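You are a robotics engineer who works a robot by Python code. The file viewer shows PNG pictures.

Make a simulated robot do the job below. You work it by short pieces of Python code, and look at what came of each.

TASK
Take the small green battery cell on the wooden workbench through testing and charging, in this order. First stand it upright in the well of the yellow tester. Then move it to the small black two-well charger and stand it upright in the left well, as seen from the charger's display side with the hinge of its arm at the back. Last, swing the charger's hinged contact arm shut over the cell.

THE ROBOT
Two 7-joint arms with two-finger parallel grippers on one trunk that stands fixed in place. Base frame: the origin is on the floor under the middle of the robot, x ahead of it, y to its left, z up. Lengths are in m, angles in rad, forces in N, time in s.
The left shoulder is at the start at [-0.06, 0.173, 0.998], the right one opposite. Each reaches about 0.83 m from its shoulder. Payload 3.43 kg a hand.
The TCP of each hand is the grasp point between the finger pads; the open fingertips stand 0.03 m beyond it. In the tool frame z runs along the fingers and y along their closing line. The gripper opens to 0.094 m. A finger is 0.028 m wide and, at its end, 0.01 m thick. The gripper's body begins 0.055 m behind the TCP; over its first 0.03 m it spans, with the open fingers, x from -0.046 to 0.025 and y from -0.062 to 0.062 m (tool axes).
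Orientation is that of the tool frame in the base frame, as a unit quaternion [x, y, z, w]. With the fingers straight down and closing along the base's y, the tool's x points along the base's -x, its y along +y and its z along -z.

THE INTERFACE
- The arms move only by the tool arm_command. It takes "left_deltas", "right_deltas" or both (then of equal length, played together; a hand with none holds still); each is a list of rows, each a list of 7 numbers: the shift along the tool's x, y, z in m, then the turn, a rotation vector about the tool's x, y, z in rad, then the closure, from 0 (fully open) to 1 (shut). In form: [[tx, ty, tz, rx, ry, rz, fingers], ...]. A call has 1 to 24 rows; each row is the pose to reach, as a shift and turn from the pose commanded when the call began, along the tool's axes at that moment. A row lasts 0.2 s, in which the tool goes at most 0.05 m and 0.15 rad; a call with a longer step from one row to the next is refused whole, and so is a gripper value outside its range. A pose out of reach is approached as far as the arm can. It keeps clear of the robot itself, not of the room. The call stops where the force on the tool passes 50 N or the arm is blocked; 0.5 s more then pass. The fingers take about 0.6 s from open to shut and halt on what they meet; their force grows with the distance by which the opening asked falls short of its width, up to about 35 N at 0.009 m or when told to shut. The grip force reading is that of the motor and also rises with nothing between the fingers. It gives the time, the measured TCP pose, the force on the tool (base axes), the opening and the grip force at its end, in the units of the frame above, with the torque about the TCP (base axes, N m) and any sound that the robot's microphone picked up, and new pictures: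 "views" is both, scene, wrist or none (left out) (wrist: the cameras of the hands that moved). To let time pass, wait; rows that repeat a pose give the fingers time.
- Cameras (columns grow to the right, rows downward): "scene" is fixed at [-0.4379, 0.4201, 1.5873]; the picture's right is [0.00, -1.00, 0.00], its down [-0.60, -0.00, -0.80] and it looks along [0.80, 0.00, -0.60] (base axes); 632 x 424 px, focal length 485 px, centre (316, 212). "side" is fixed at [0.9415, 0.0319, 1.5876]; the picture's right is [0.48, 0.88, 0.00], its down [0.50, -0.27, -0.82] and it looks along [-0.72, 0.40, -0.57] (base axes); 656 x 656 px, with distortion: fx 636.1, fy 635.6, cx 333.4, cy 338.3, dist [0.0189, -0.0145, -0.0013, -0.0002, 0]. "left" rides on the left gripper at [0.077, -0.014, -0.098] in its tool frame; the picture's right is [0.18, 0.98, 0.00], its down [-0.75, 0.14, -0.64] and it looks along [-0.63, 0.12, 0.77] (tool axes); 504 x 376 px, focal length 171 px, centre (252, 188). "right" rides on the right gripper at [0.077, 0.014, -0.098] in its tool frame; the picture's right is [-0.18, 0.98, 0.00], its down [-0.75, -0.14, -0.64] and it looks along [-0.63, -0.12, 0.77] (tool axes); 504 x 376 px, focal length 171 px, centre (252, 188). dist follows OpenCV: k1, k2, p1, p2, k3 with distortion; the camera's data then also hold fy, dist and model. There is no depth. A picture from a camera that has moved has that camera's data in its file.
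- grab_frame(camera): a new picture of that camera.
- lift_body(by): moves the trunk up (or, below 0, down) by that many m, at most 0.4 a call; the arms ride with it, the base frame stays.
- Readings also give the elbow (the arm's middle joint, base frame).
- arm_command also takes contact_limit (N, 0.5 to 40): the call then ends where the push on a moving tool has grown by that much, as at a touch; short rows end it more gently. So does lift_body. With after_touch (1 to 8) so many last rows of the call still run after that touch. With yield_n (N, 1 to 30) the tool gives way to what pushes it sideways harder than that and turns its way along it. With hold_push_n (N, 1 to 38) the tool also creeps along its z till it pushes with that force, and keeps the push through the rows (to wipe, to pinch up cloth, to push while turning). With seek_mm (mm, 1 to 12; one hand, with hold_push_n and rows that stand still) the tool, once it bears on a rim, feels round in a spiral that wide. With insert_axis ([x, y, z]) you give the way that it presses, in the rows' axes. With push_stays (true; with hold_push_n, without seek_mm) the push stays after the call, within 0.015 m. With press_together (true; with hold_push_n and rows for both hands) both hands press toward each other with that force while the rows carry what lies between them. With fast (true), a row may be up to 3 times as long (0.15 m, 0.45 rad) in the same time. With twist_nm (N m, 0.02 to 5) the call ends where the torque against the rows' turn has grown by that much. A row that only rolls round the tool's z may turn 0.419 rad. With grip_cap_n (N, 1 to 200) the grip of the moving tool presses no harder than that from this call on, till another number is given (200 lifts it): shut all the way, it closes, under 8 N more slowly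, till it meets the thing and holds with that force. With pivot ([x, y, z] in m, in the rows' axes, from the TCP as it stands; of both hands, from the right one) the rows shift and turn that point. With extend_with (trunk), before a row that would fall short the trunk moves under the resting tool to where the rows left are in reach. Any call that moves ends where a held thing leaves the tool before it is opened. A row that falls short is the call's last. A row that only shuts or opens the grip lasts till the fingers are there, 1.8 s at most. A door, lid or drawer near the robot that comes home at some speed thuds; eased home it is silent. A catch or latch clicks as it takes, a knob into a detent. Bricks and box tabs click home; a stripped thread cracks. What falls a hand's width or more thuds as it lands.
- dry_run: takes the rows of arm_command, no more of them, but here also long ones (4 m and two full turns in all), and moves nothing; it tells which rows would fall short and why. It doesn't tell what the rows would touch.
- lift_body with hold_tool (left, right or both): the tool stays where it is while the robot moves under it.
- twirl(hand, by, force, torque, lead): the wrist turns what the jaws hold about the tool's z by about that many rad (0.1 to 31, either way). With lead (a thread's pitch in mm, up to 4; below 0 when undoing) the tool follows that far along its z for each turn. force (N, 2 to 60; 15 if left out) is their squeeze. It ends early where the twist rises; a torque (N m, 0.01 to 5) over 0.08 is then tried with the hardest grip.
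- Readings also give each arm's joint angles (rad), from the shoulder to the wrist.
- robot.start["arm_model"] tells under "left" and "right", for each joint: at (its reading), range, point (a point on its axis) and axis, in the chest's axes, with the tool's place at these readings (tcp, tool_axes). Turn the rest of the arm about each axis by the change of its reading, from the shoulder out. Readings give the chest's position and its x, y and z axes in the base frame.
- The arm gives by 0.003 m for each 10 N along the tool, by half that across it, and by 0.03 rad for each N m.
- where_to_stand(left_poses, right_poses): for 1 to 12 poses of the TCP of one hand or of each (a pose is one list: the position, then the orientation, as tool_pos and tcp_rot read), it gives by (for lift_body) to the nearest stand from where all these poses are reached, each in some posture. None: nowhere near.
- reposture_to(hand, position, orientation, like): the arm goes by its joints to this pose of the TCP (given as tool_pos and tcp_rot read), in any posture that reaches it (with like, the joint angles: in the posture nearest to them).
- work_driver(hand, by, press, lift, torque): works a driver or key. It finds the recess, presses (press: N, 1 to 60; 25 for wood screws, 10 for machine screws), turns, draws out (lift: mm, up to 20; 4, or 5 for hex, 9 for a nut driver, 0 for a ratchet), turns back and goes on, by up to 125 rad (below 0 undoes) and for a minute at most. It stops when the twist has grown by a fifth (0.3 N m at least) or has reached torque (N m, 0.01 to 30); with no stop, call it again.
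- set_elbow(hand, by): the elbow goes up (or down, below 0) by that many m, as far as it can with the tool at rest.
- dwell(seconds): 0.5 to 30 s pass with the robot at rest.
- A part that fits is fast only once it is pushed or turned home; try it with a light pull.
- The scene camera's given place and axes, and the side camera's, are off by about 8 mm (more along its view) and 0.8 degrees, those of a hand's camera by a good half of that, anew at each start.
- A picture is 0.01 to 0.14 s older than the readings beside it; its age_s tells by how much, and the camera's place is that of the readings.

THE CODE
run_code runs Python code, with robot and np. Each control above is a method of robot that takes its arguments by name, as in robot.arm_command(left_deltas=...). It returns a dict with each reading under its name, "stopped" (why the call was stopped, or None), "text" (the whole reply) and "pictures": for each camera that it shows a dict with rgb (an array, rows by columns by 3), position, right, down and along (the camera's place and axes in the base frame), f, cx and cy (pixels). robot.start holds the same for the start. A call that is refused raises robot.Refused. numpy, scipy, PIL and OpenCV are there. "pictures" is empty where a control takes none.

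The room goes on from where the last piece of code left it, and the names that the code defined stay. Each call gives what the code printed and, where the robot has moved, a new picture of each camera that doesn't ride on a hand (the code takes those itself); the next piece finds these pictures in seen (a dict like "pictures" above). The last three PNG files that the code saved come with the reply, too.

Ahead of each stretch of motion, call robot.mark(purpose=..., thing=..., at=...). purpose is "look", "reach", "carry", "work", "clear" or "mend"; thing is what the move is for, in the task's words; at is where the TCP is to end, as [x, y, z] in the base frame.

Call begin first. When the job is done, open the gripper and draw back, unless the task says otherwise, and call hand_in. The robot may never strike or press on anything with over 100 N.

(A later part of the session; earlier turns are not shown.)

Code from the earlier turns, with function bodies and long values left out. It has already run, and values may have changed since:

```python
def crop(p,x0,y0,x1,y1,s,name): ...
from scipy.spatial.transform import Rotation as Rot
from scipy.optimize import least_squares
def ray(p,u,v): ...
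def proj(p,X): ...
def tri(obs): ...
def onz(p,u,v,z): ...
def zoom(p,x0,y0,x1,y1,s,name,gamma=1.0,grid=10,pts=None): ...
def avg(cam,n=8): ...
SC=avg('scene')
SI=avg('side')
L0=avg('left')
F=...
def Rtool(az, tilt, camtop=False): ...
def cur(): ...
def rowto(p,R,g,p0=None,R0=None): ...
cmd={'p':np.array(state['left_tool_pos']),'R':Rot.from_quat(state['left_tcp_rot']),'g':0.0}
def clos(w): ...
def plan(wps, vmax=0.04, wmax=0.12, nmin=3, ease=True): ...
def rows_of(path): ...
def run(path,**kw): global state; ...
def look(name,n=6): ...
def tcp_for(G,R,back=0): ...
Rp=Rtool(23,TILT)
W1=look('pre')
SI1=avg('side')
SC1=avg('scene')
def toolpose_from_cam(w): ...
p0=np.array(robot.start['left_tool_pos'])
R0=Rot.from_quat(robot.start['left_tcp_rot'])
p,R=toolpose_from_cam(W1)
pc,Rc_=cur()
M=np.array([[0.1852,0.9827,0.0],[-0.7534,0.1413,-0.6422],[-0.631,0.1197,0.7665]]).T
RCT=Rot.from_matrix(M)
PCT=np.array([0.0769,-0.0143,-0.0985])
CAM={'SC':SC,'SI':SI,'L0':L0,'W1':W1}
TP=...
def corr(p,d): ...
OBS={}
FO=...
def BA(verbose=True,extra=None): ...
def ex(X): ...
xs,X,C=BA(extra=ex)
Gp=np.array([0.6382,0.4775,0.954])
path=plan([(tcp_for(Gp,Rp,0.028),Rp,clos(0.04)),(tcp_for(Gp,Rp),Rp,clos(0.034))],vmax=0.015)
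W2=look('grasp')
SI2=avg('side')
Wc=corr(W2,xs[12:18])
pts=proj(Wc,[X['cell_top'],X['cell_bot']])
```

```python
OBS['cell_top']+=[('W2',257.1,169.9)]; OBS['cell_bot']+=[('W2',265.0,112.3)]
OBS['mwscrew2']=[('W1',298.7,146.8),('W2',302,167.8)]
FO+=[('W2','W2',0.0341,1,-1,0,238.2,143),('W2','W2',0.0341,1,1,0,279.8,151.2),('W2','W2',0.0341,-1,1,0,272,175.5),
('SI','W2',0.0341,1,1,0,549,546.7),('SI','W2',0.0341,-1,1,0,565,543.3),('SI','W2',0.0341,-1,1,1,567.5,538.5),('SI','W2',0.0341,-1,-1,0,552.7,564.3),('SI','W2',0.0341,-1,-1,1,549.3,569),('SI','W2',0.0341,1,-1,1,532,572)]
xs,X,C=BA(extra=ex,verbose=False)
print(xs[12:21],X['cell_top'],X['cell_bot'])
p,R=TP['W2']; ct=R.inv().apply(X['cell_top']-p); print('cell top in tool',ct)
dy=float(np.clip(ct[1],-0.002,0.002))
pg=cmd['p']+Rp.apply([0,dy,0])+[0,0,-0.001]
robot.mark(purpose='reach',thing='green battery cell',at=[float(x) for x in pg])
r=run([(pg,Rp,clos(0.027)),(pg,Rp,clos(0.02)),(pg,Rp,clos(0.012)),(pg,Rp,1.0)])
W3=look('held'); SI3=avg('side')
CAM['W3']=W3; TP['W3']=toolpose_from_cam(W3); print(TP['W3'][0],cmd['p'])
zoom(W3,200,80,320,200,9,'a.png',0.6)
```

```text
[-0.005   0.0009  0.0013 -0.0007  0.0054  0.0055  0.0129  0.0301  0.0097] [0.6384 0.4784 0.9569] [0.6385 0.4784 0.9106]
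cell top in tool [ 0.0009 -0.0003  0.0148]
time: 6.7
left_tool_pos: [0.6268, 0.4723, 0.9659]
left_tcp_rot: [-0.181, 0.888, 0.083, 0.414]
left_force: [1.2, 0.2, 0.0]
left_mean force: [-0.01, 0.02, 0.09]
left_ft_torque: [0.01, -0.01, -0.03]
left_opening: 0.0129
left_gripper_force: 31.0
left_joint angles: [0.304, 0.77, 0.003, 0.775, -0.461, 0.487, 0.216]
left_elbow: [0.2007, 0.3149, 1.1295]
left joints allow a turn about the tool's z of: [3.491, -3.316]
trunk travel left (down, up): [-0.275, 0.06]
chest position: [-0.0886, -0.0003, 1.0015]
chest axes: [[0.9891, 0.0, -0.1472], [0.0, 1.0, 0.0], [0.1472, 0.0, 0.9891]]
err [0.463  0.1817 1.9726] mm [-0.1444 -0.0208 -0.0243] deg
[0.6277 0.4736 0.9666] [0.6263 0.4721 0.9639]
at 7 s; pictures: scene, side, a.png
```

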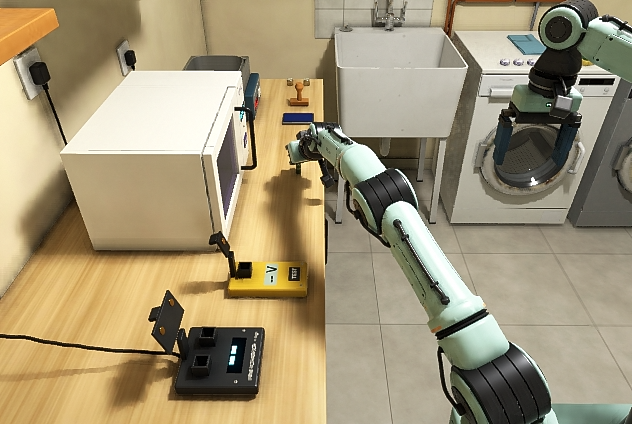

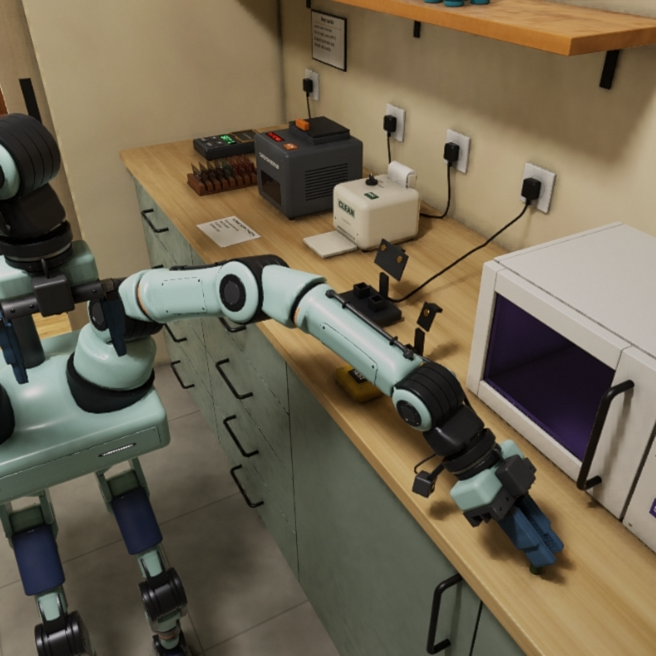

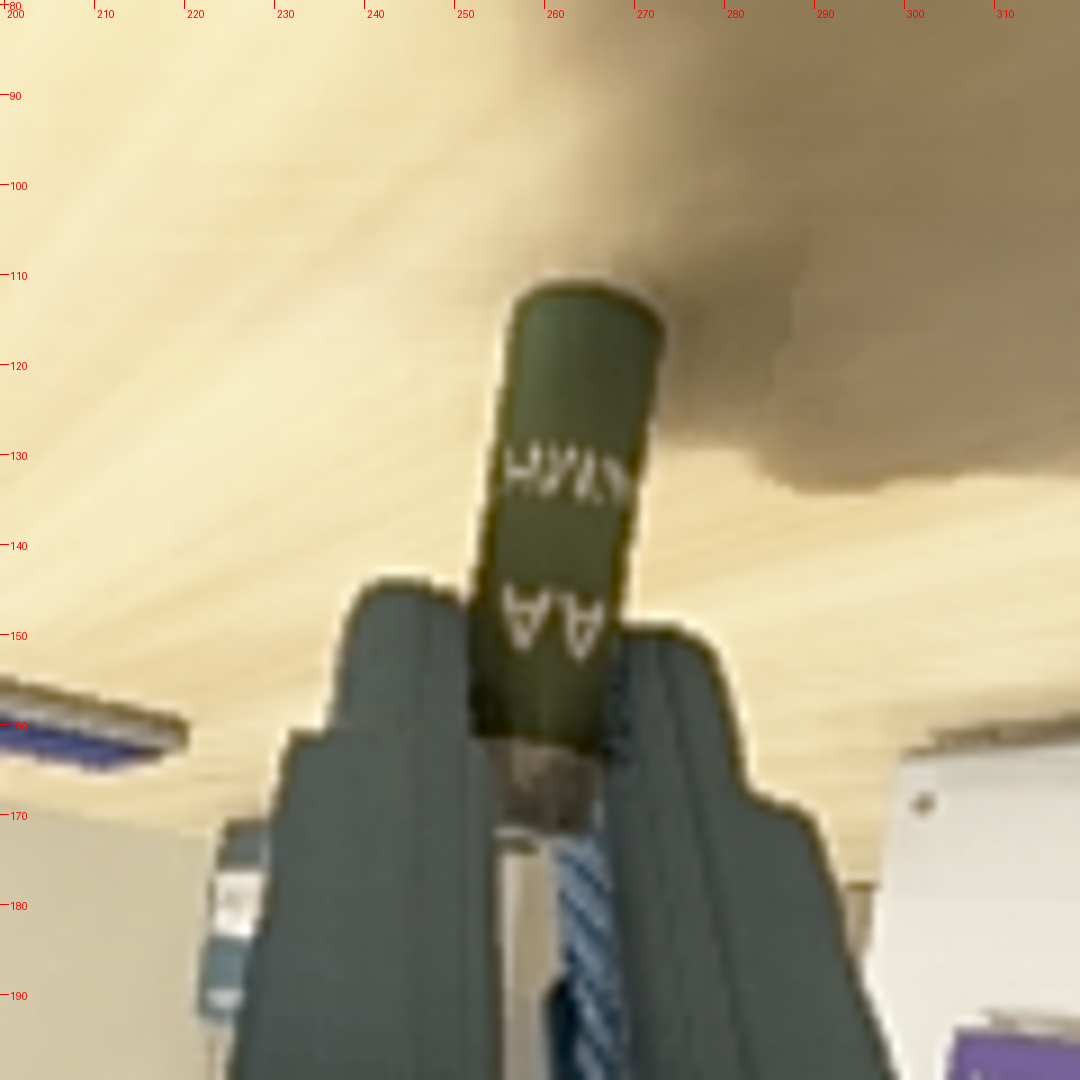

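```python
zoom(SC,205,225,260,285,18,'a.png',0.5,grid=5)
zoom(SI,390,295,448,368,14,'b.png',0.45,grid=5)
zoom(L0,348,82,428,128,14,'c.png',0.45,grid=5)
p,R=TP['W3']; print(R.inv().apply(X['cell_top']-p),R.inv().apply(X['cell_bot']-p))
for k in X: print(k,X[k])
```

```text
[-0.0001  0.0002  0.0152] [0.0353 0.0001 0.045 ]
t_screw+ [0.2631 0.4549 0.9333]
t_screw- [0.2041 0.4546 0.9334]
t_contact [0.2337 0.5968 1.0167]
t_test [0.2331 0.469  0.9342]
t_disp [0.2327 0.5145 0.9327]
t_well [0.2338 0.5628 0.9549]
c_con- [0.0159 0.65   1.0277]
c_con+ [0.0716 0.6503 1.0279]
c_screw- [-0.0055  0.5482  0.9347]
c_screw+ [0.0938 0.5489 0.9348]
c_well- [0.0166 0.603  0.9552]
c_well+ [0.0715 0.6029 0.9567]
c_pt- [0.0004 0.6586 1.039 ]
c_pt+ [0.0879 0.6582 1.0392]
c_pb+ [0.0879 0.6404 0.9915]
c_pb- [0.0001 0.6409 0.9916]
c_post [0.0439 0.6358 0.9853]
cell_top [0.6384 0.4784 0.9569]
cell_bot [0.6385 0.4784 0.9106]
stamp [1.0756 0.4925 0.9704]
padnear [0.9182 0.4425 0.9107]
standR [1.2329 0.4728 0.9206]
corner [1.2925 0.4141 0.9106]
mwscrew [0.6542 0.619  0.9256]
mwscrew2 [0.7208 0.6099 0.9277]
at 7 s; pictures: a.png, b.png, c.png
```

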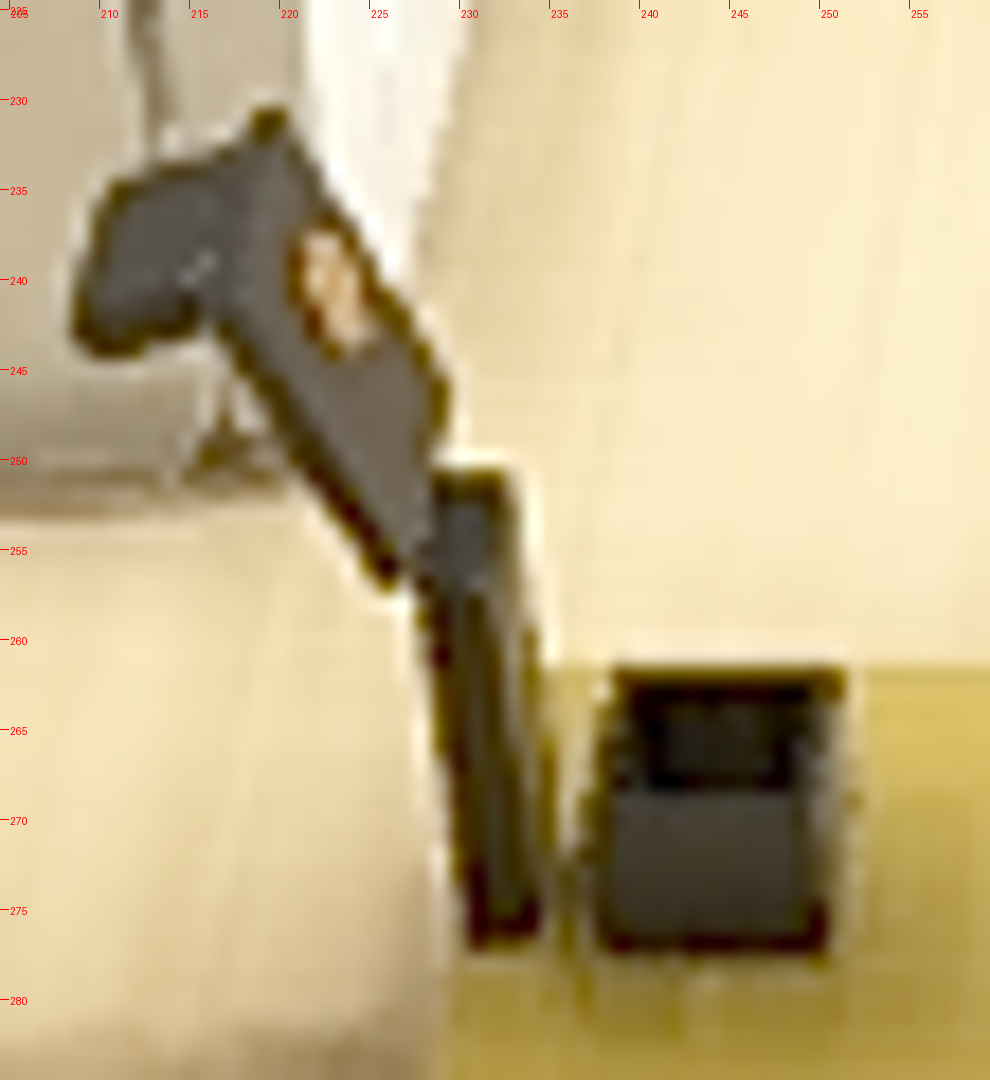

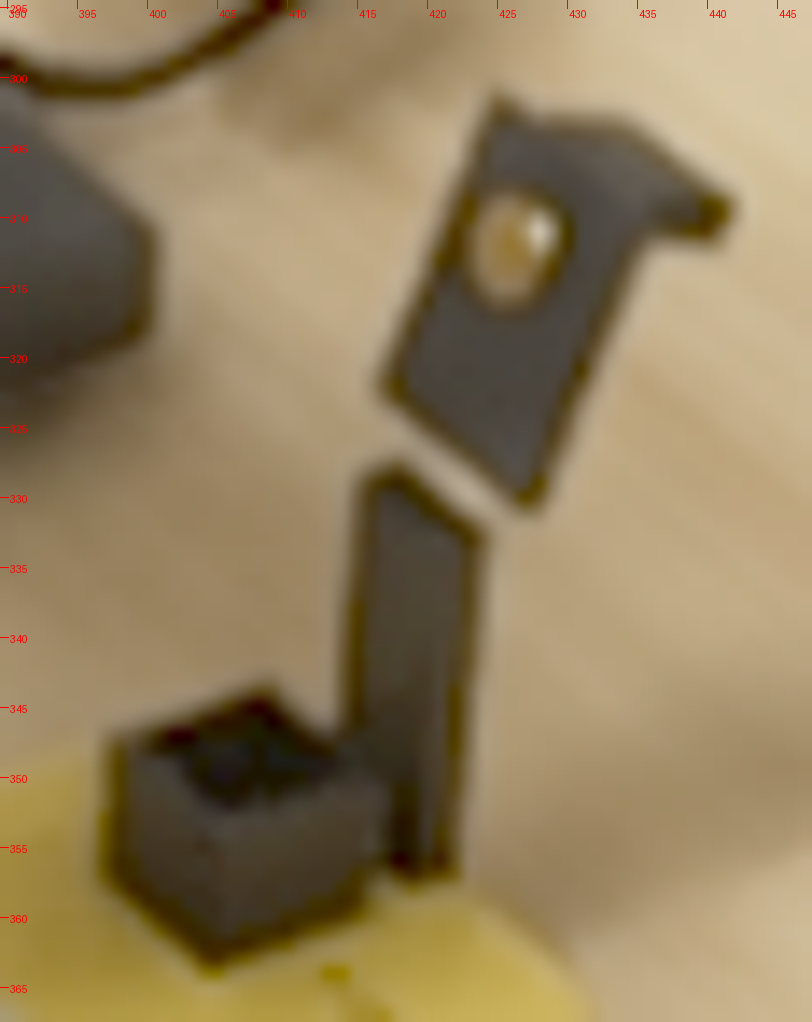

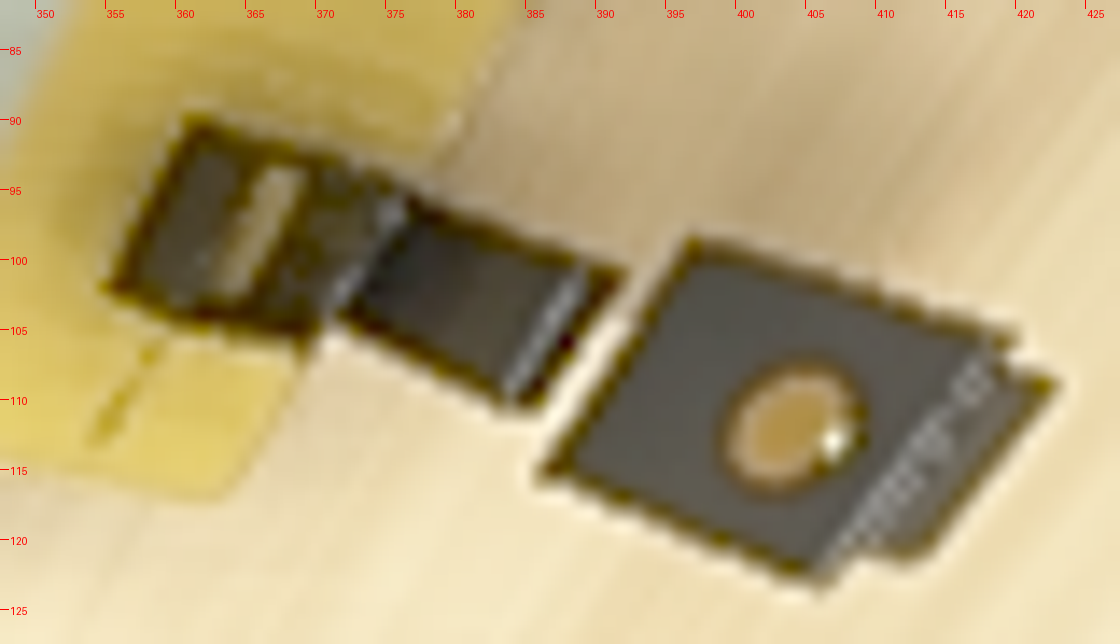

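```python
def fitbox(obs,x0,C,prior=None):
    # params cx,cy,zb,zt,hx,hy ; obs (cam,sx,sy,top,u,v)
    def res(x):
        r=[]
        for c,sx,sy,t,u,v in obs:
            r+=list(proj(C[c],[x[0]+sx*x[4],x[1]+sy*x[5],x[3] if t else x[2]])[0]-[u,v])
        if prior: r+=prior(x)
        return np.array(r)
    s=least_squares(res,x0,x_scale=0.001); print(s.x,np.abs(s.fun).max().round(2)); return s.x
post_obs=[('SC',1,-1,1,232.9,250.4),('SC',1,1,1,228.6,250.4),('SC',-1,1,1,227.5,257),('SC',-1,1,0,230.3,277.5),('SC',-1,-1,0,234.3,277.3),
('SI',-1,-1,1,414.8,328.3),('SI',-1,1,1,417.8,327.2),('SI',1,1,1,424.3,332.2),('SI',1,1,0,422.2,357.2),
('L0',-1,1,1,392.6,100.7),('L0',1,1,1,385.7,110.9),('L0',1,-1,1,383,110.6),('L0',-1,-1,1,389.5,100)]
tp=fitbox(post_obs,[0.233,0.588,0.933,0.985,0.01,0.004],C)
well_obs=[('SC',1,1,1,238.4,261.4),('SC',1,-1,1,251.5,261.4),('SC',-1,1,0,237.5,277.5),('SC',-1,-1,0,250.4,277.5),
('SI',-1,-1,1,396.9,347),('SI',-1,1,1,408.6,343.1),('SI',-1,-1,0,396.5,357.2),('SI',1,-1,0,404.6,364.3),('SI',1,1,0,416,359.9),
('L0',-1,-1,0,360.8,89.3),('L0',1,-1,0,354.6,102.2),('L0',1,1,1,369.6,106.6)]
tw=fitbox(well_obs,[0.233,0.563,0.933,0.955,0.012,0.012],C)
print('gap centre->post face',tp[1]-tp[5]-tw[1])
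for s in ([(C['SC'],229.6,247),(C['SI'],427.3,331.3),(C['L0'],385.3,115.7)],[(C['SC'],227,256),(C['SI'],416.3,322.3),(C['L0'],396.6,98)]): print(tri(s))
```

```text
[0.2333 0.5868 0.9323 0.9841 0.0093 0.0035] 0.66
[0.2334 0.5635 0.9339 0.9541 0.0121 0.0122] 0.53
gap centre->post face 0.019786791322612407
(array([0.2487, 0.5904, 0.9891]), [0.001, 0.001, 0.0009])
(array([0.2187, 0.5893, 0.991 ]), [0.001, 0.0002, 0.0011])
at 7 s; pictures: none, as the robot has not moved
```

```python
p,R=TP['W3']; bT=R.inv().apply(X['cell_bot']-p); bT[1]=0; tT=R.inv().apply(X['cell_top']-p); tT[1]=0
def tcpB(B,R): return np.array(B)-R.apply(bT)
Rt=Rtool(90,52)
B0=cmd['p']+Rp.apply(bT)
hov=np.array([0.2334,0.5615,0.968])
robot.mark(purpose='carry',thing='green battery cell to the well of the yellow tester',at=[float(x) for x in tcpB([0.2334,0.563,0.934],Rt)])
wps=[(tcpB(B0+[-0.004,-0.002,0.03],Rp),Rp,1.0),
     (tcpB([0.54,0.475,0.985],Rtool(32,50)),Rtool(32,50),1.0),
     (tcpB([0.36,0.51,0.995],Rtool(65,51)),Rtool(65,51),1.0),
     (tcpB([0.245,0.552,0.985],Rtool(88,52)),Rtool(88,52),1.0),
     (tcpB(hov,Rt),Rt,1.0)]
path=plan(wps,vmax=0.035,wmax=0.1)
print(len(path),robot.dry_run(left_deltas=rows_of(path))['text'])
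r=run(path)
W4=look('hover_t'); SC4=avg('scene'); SI4=avg('side')
CAM['W4']=W4; TP['W4']=toolpose_from_cam(W4); print(TP['W4'][0],cmd['p'])
zoom(W4,190,30,340,190,7,'a.png',0.5)
zoom(SC4,205,215,285,290,12,'b.png',0.55,grid=5)
zoom(SI4,360,280,450,375,11,'c.png',0.5,grid=5)
```

```text
19 every row is in reach
time: 11.0
left_tool_pos: [0.2329, 0.5503, 1.0238]
left_tcp_rot: [0.638, -0.635, -0.309, -0.309]
left_force: [0.5, 0.7, -1.0]
left_ft_torque: [0.0, -0.03, -0.02]
left_opening: 0.0129
left_gripper_force: 30.9
left_joint angles: [-0.262, -0.112, -0.674, 2.005, -1.484, 1.028, 1.946]
left_elbow: [-0.0168, 0.3044, 1.2934]
left joints allow a turn about the tool's z of: [4.887, -1.047]
trunk travel left (down, up): [-0.275, 0.06]
chest position: [-0.0885, -0.0003, 1.0015]
chest axes: [[0.9891, 0.0, -0.1472], [0.0, 1.0, -0.0001], [0.1472, 0.0001, 0.9891]]
err [-0.5     2.5026  0.2452] mm [-0.2099 -0.1065  0.2183] deg
[0.2346 0.55   1.022 ] [0.2334 0.5478 1.0236]
at 11 s; pictures: scene, side, a.png, b.png, c.png
```

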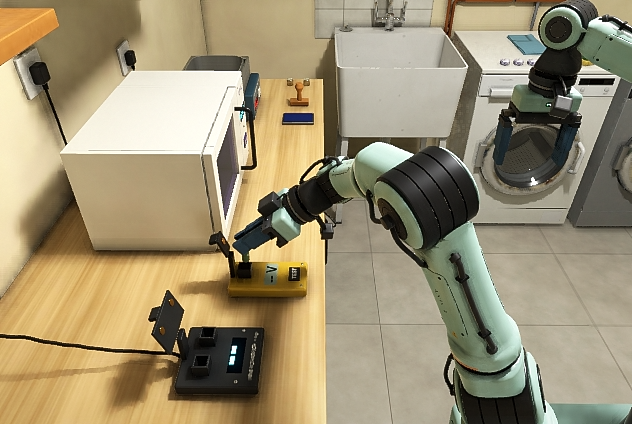

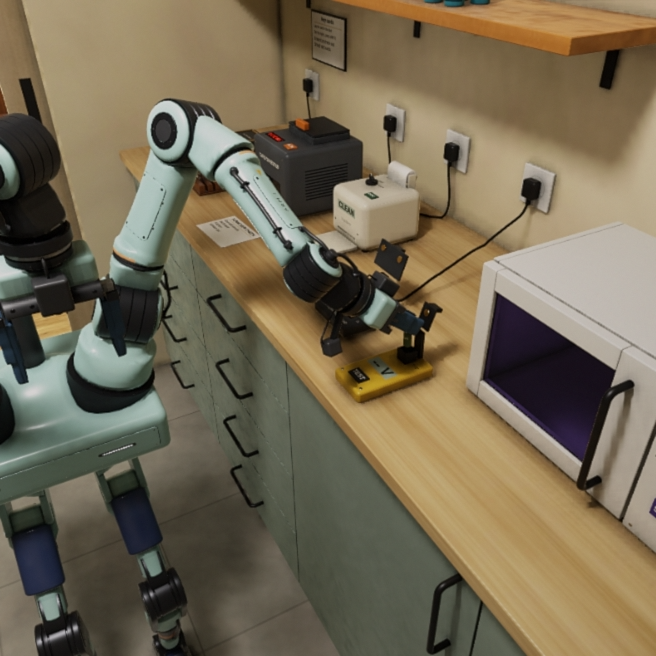

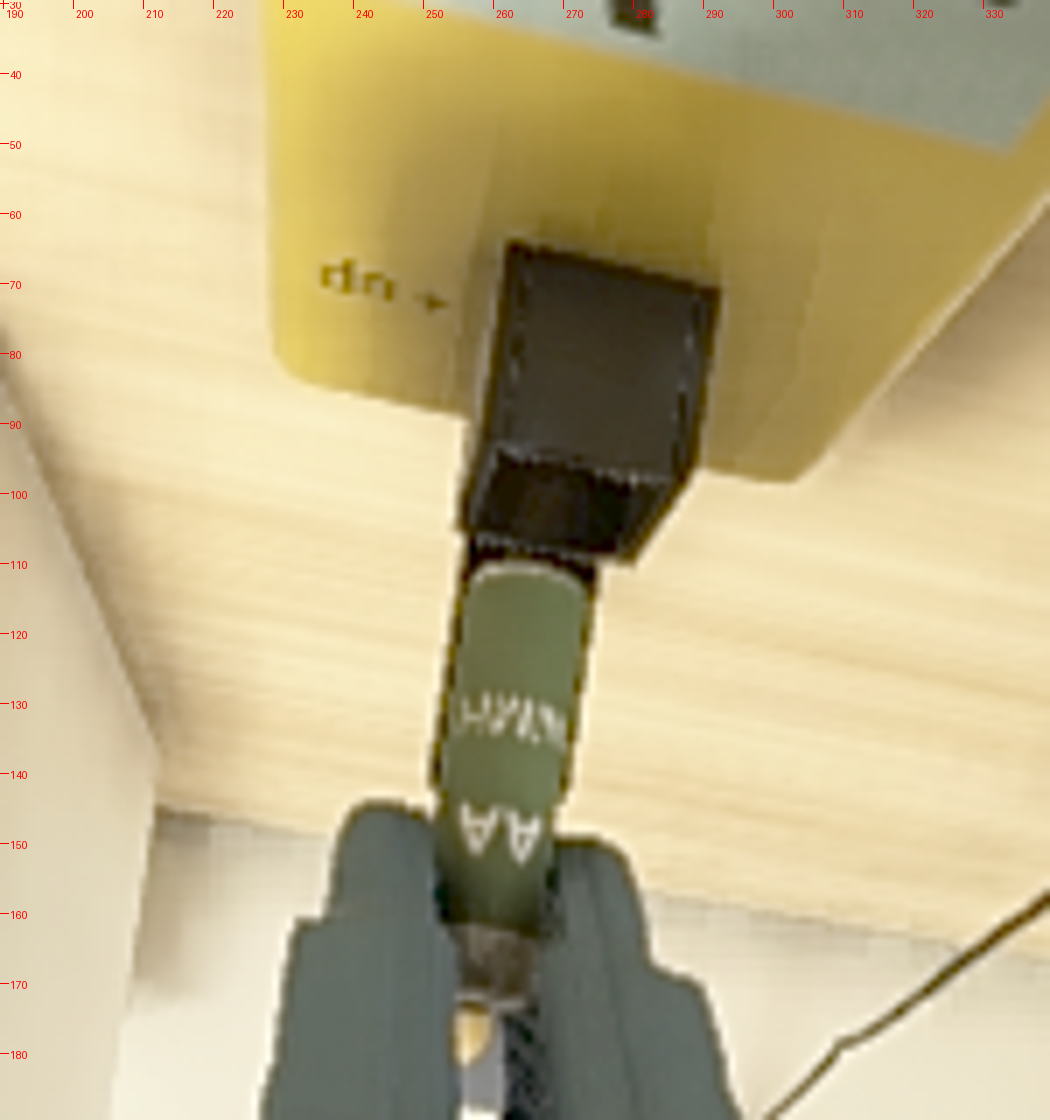

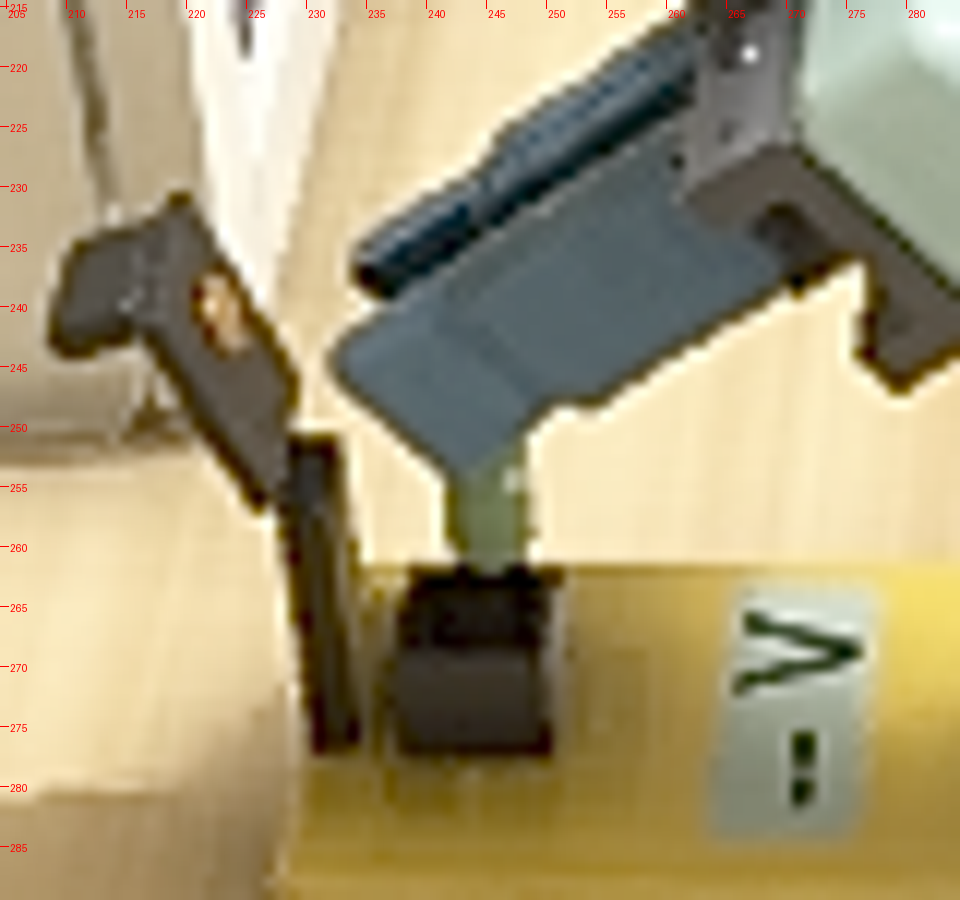

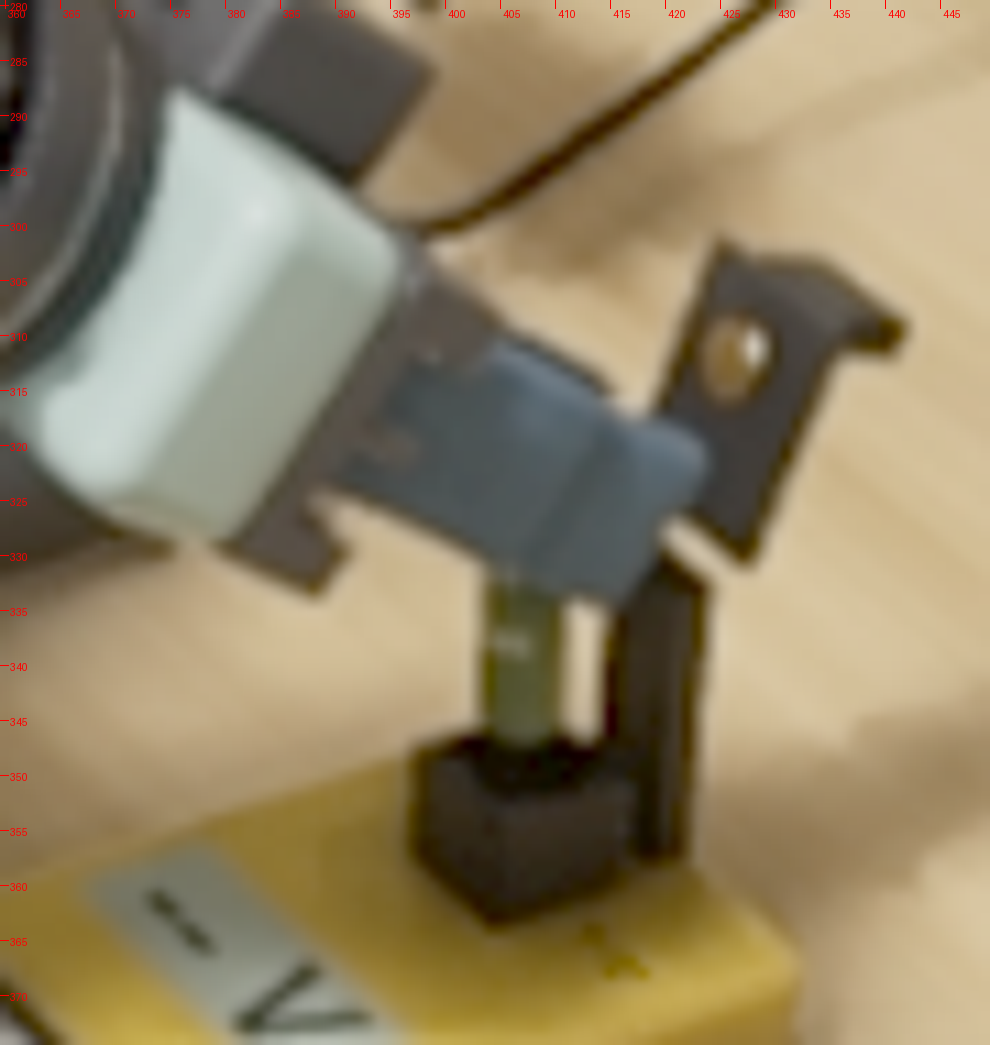

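```python
BOX={'twell':([*tw],well_obs+[('W4',1,-1,0,261.8,63.7),('W4',-1,-1,0,292.6,70.8),('W4',-1,-1,1,289.8,96.8),('W4',1,1,1,254.6,105.5),('W4',-1,1,1,280.3,110.3)]),
     'tpost':([*tp],post_obs)}
OBS['held_bot4']=[('W4',264.7,113.8),('SC',245.2,260.3),('SI',406.7,345)]
FO+=[('SC','W4',0.0129,-1,-1,0,233.6,236.5),('SC','W4',0.0129,-1,1,1,231.8,245),('SC','W4',0.0129,1,1,1,242.3,254.6),('SI','W4',0.0129,-1,-1,1,424,321.3),('SI','W4',0.0129,1,-1,1,415.3,335.3)]
def BA2(extra=None,show=()):
    names=list(OBS); bn=list(BOX)
    X0=[tri([(CAM[c],u,v) for c,u,v in OBS[k]])[0] for k in names]
    x0=np.r_[xs[:21],np.ravel(X0),np.ravel([BOX[k][0] for k in bn])]; nb=21+3*len(names)
    def cams(x): return {k:corr(p,x[0:6] if k=='SC' else x[6:12] if k=='SI' else x[12:18]) for k,p in CAM.items()}
    def res(x,lab=None):
        C=cams(x); r=[]
        r+=list(x[0:3]/0.006)+list(x[3:6]/0.01)+list(x[6:9]/0.006)+list(x[9:12]/0.01)+list(x[12:15]/0.003)+list(x[15:18]/0.006)
        hw,zt,th=x[18:21]; r+=[(hw-0.0125)/0.002,(zt-0.03)/0.001,(th-0.009)/0.002]
        X=x[21:nb].reshape(-1,3); B=x[nb:].reshape(-1,6)
        for k,Xk in zip(names,X):
            for c,u,v in OBS[k]:
                e=proj(C[c],Xk)[0]-[u,v]; r+=list(e/0.4)
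                if lab is not None: lab.append((k,c,e))
        for k,b in zip(bn,B):
            for c,sx,sy,t,u,v in BOX[k][1]:
                e=proj(C[c],[b[0]+sx*b[4],b[1]+sy*b[5],b[3] if t else b[2]])[0]-[u,v]; r+=list(e/0.5)
                if lab is not None: lab.append(((k,sx,sy,t),c,e))
        for c,t,o,sx,sy,out,u,v in FO:
            p,R=TP[t]; e=proj(C[c],p+R.apply([sx*hw,sy*(o/2+out*th),zt]))[0]-[u,v]; r+=list(e/(0.6 if c==t else 1.0))
            if lab is not None: lab.append((('f',t,sx,sy,out),c,e))
        if extra: r+=extra(dict(zip(names,X)))
        return np.array(r)
    s=least_squares(res,x0,loss='soft_l1',f_scale=1.5,x_scale=0.001,max_nfev=25)
    lab=[];res(s.x,lab)
    X=dict(zip(names,s.x[21:nb].reshape(-1,3))); B=dict(zip(bn,s.x[nb:].reshape(-1,6)))
    print('cost',s.cost,'\nSC',s.x[:6],'\nSI',s.x[6:12],'\nW',s.x[12:18],'\nfinger',s.x[18:21])
    for k in show: print(k,X[k])
    for k in bn: print(k,B[k])
    for l in lab:
        if np.linalg.norm(l[2])>1.0: print('  res',l[0],l[1],l[2].round(1))
    return s.x[:21],X,B,cams(s.x)
xs,X,B,C=BA2(ex,show=['cell_top','cell_bot','held_bot4','c_well-','c_well+'])
p,R=TP['W3']; b3=R.inv().apply(X['cell_bot']-p); t3=R.inv().apply(X['cell_top']-p); print('in tool',b3,t3)
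p,R=TP['W4']; print('bottom by kinematics',p+R.apply(b3),'top',p+R.apply(t3),'corner',p+R.apply([-0.013,0,0.03]))
print(R.inv().apply(X['held_bot4']-p), np.degrees((R*Rt.inv()).as_rotvec()))
w=B['twell']; sq=np.array([[w[0]+sx*w[4],w[1]+sy*w[5],z] for sx in(-1,1) for sy in (-1,1) for z in (w[2],w[3])])
zoom(W4,240,55,305,125,15,'a.png',0.4,grid=5,pts=proj(C['W4'],np.vstack([sq,p+R.apply(b3)])))
```

```text
cost 52.091985621548524 
SC [ 0.0023 -0.0029 -0.0148 -0.0082 -0.0081 -0.0035] 
SI [ 0.0021  0.0018  0.0084 -0.0012 -0.003   0.0031] 
W [-0.0053  0.0028 -0.0013  0.0029  0.0077  0.0052] 
finger [0.0131 0.028  0.0094]
cell_top [0.6367 0.4777 0.9581]
cell_bot [0.6368 0.4777 0.9115]
held_bot4 [0.2348 0.561  0.968 ]
c_well- [0.0148 0.6036 0.958 ]
c_well+ [0.0698 0.6035 0.9593]
twell [0.2314 0.564  0.9362 0.956  0.012  0.0122]
tpost [0.2315 0.5873 0.9342 0.9863 0.0092 0.0035]
  res ('f', 'W1', -1, 1, 0) SI [-1.2  0.7]
  res ('f', 'L0', -1, -1, 0) SI [ 0.8 -1. ]
  res ('f', 'L0', 1, 1, 0) SI [-1.9  0.6]
  res ('f', 'R0', 1, 1, 1) SC [1.7 0.6]
  res ('f', 'R0', 1, 1, 0) SC [1.1 0.7]
  res ('f', 'R0', 1, -1, 0) SC [-0.6 -0.8]
  res ('f', 'R0', 1, -1, 1) SC [ 1.2 -0.8]
  res ('f', 'W2', 1, -1, 0) W2 [0.8 0.6]
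  res ('f', 'W2', -1, 1, 1) SI [ 0.9 -0.5]
  res ('f', 'W2', -1, -1, 0) SI [ 1.2 -1.4]
  res ('f', 'W2', -1, -1, 1) SI [ 1.2 -0.5]
  res ('f', 'W2', 1, -1, 1) SI [ 1.3 -0.5]
  res ('f', 'W4', -1, -1, 0) SC [-0.4  2.4]
  res ('f', 'W4', -1, 1, 1) SC [-0.4  1.8]
  res ('f', 'W4', 1, 1, 1) SC [-1.   0.6]
  res ('f', 'W4', -1, -1, 1) SI [0.1 1.1]
in tool [0.0358 0.0002 0.0431] [0.0002 0.0002 0.0131]
bottom by kinematics [0.2346 0.5617 0.9672] top [0.2344 0.5602 1.0138] corner [0.2347 0.5816 1.0137]
[ 0.0357 -0.      0.042 ] [-0.1353 -0.1783 -0.1206]
at 11 s; pictures: a.png
```

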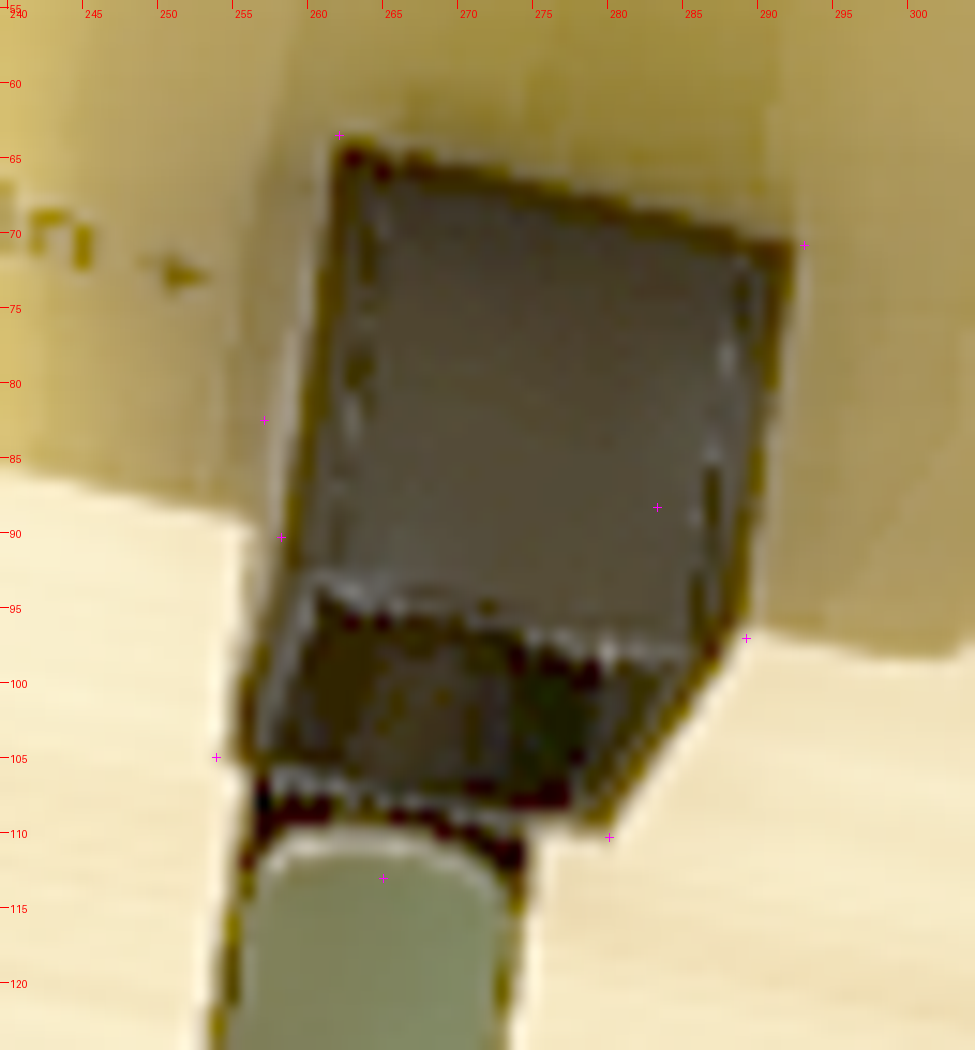

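```python
base=cmd['p']+[-0.0032,0.0017,0]
dz=[0.003,0.006,0.0085,0.011,0.0135,0.017,0.021,0.025,0.028,0.0295,0.031,0.032,0.033,0.034,0.035]
path=[(base+[0,0,-d],Rt,1.0) for d in dz]
robot.mark(purpose='carry',thing='green battery cell into the well of the yellow tester',at=[float(x) for x in base+[0,0,-0.033]])
r=run(path,contact_limit=3.0)
W5=look('in_t'); SC5=avg('scene'); SI5=avg('side')
CAM['W5']=W5; TP['W5']=toolpose_from_cam(W5); p,R=TP['W5']; print(p,cmd['p'],'bottom',p+R.apply(b3))
zoom(W5,210,80,320,190,9,'a.png',0.5)
zoom(SC5,205,215,285,290,12,'b.png',0.55,grid=5)
zoom(SI5,360,290,450,385,11,'c.png',0.5,grid=5)
```

```text
time: 14.3
left_tool_pos: [0.2304, 0.5496, 0.9898]
left_tcp_rot: [0.636, -0.635, -0.309, -0.311]
left_force: [1.4, 1.9, 1.4]
left_ft_torque: [0.09, 0.0, -0.02]
left_opening: 0.0129
left_gripper_force: 31.3
left_joint angles: [-0.229, -0.047, -0.709, 2.063, -1.545, 0.941, 2.066]
left_elbow: [-0.0015, 0.3011, 1.2893]
left joints allow a turn about the tool's z of: [5.061, -0.873]
trunk travel left (down, up): [-0.275, 0.06]
chest position: [-0.0886, -0.0002, 1.0015]
chest axes: [[0.9891, 0.0, -0.1471], [0.0, 1.0, -0.0001], [0.1471, 0.0001, 0.9891]]
err [0.2    0.1026 1.2452] mm [ 0.0067 -0.1812  0.0018] deg
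[0.2294 0.5515 0.9899] [0.2302 0.5495 0.9886] bottom [0.2294 0.5634 0.9352]
at 14 s; pictures: scene, side, a.png, b.png, c.png
```

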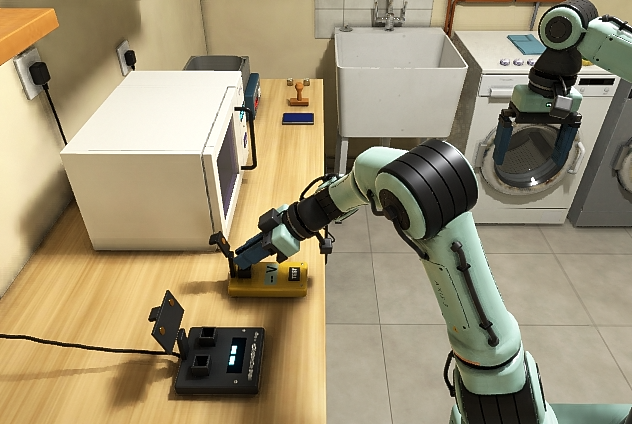

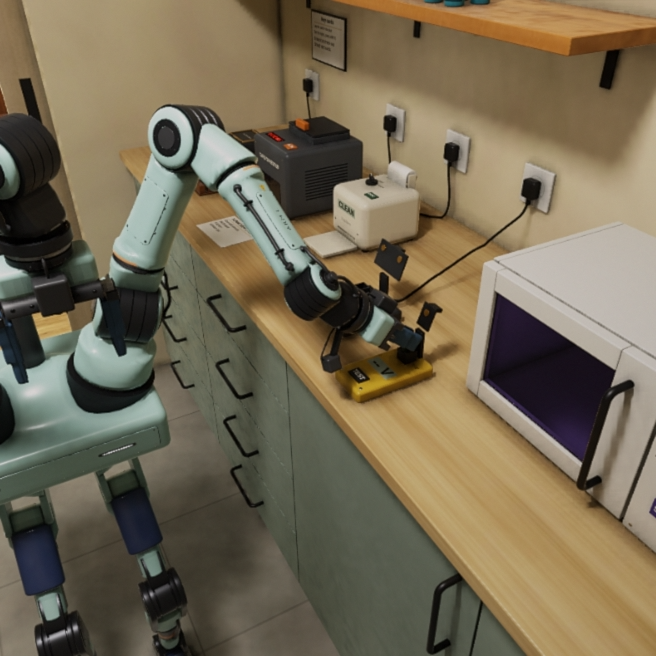

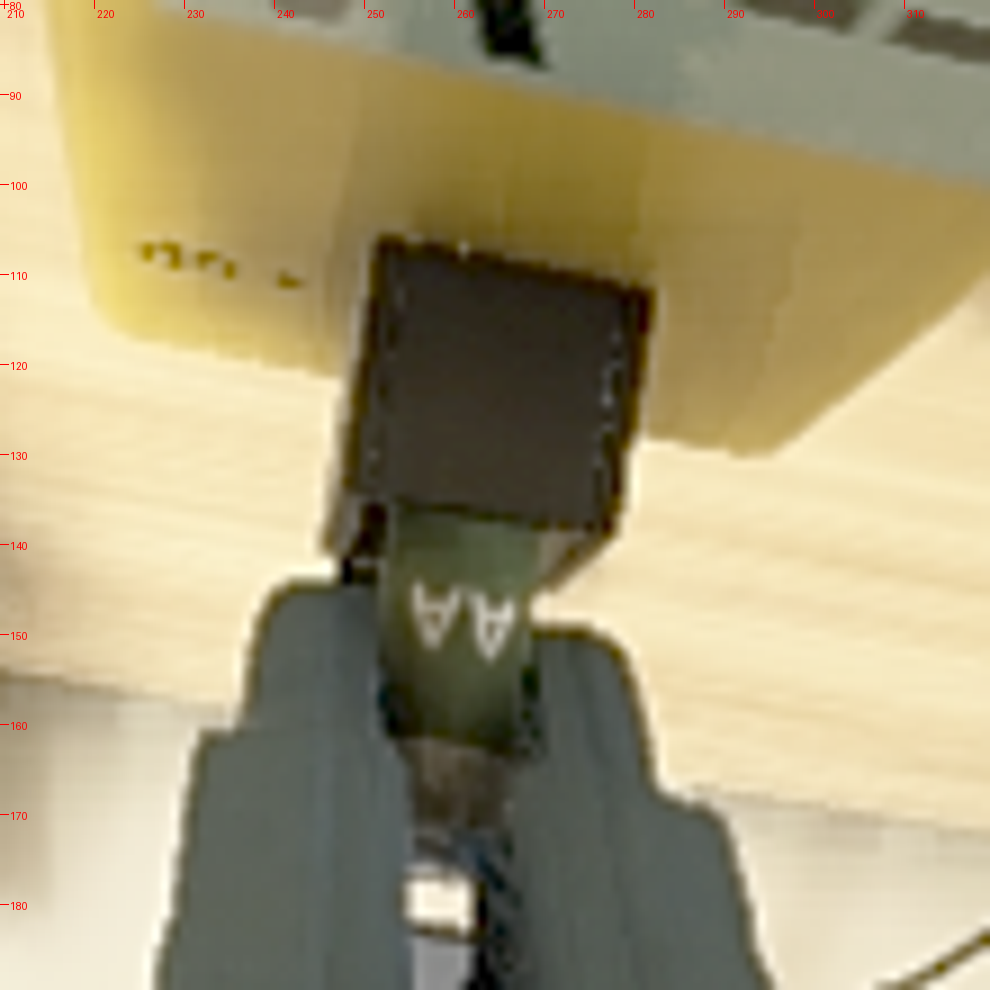

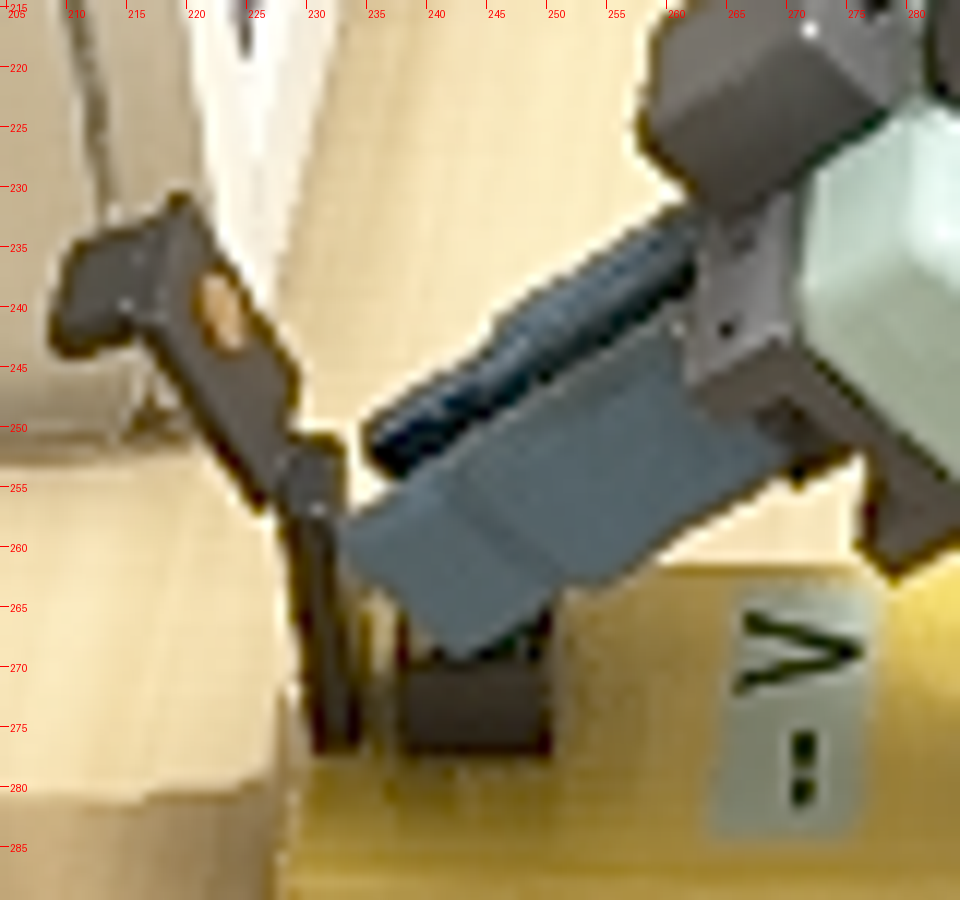

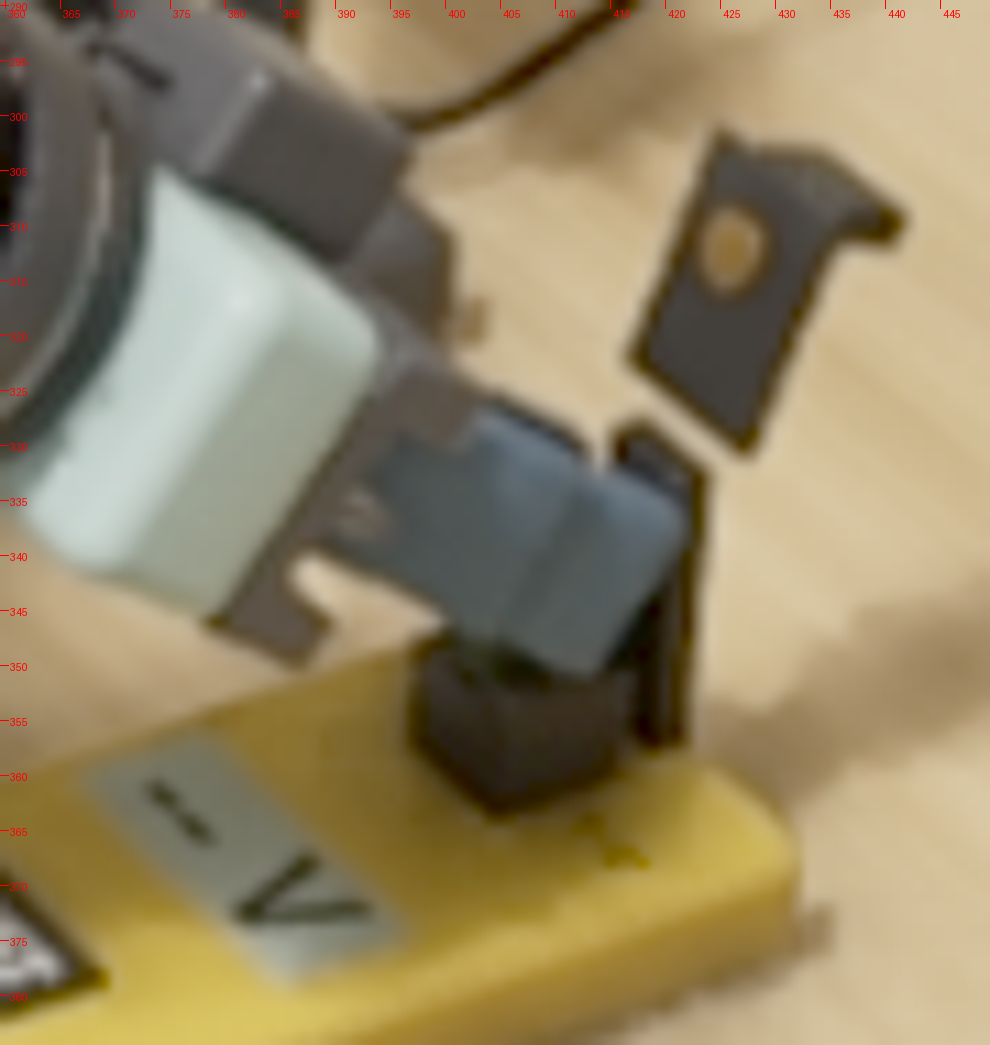

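```python
Rt50=Rtool(90,50)
Bc=cmd['p']+Rt.apply(b3)            # commanded place of the cell's foot
p_open=Bc-Rt50.apply(b3)+[0.0008,-0.003,0.0005]
print(p_open-cmd['p'])
robot.mark(purpose='clear',thing='green battery cell standing in the tester',at=[float(x) for x in p_open])
p1=cmd['p'].copy()
r=run([(p1,Rt,clos(0.018)),(p1,Rt,clos(0.03)),((p1+p_open)/2,Rtool(90,51),clos(0.042)),(p_open,Rt50,clos(0.042))])
r=robot.dwell(seconds=1.5); state=r
W6=look('free_t'); SC6=avg('scene'); SI6=avg('side')
CAM['W6']=W6; TP['W6']=toolpose_from_cam(W6); p,R=TP['W6']; print(p,cmd['p'],'bottom',p+R.apply(b3))
zoom(W6,210,80,320,190,9,'a.png',0.5)
zoom(SC6,205,215,315,300,9,'b.png',0.55,grid=5)
zoom(SI6,340,290,450,400,9,'c.png',0.5,grid=5)
```

```text
[ 0.0008 -0.0011  0.0009]
time: 15.9
left_tool_pos: [0.231, 0.5494, 0.9907]
left_tcp_rot: [0.642, -0.639, -0.299, -0.3]
left_force: [-0.1, 0.3, 0.7]
left_ft_torque: [0.02, -0.01, 0.01]
left_opening: 0.0422
left_gripper_force: 0.1
left_joint angles: [-0.227, -0.054, -0.709, 2.047, -1.499, 0.93, 2.021]
left_elbow: [-0.0011, 0.3048, 1.2864]
left joints allow a turn about the tool's z of: [4.887, -0.873]
trunk travel left (down, up): [-0.275, 0.06]
chest position: [-0.0886, -0.0003, 1.0015]
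chest axes: [[0.9891, 0.0, -0.1471], [0.0, 1.0, 0.0], [0.1471, 0.0, 0.9891]]
err [0.     0.9845 1.2642] mm [ 0.1219 -0.1762  0.1861] deg
[0.2301 0.5502 0.9904] [0.231  0.5484 0.9894] bottom [0.23   0.5603 0.9353]
at 17 s; pictures: scene, side, a.png, b.png, c.png
```

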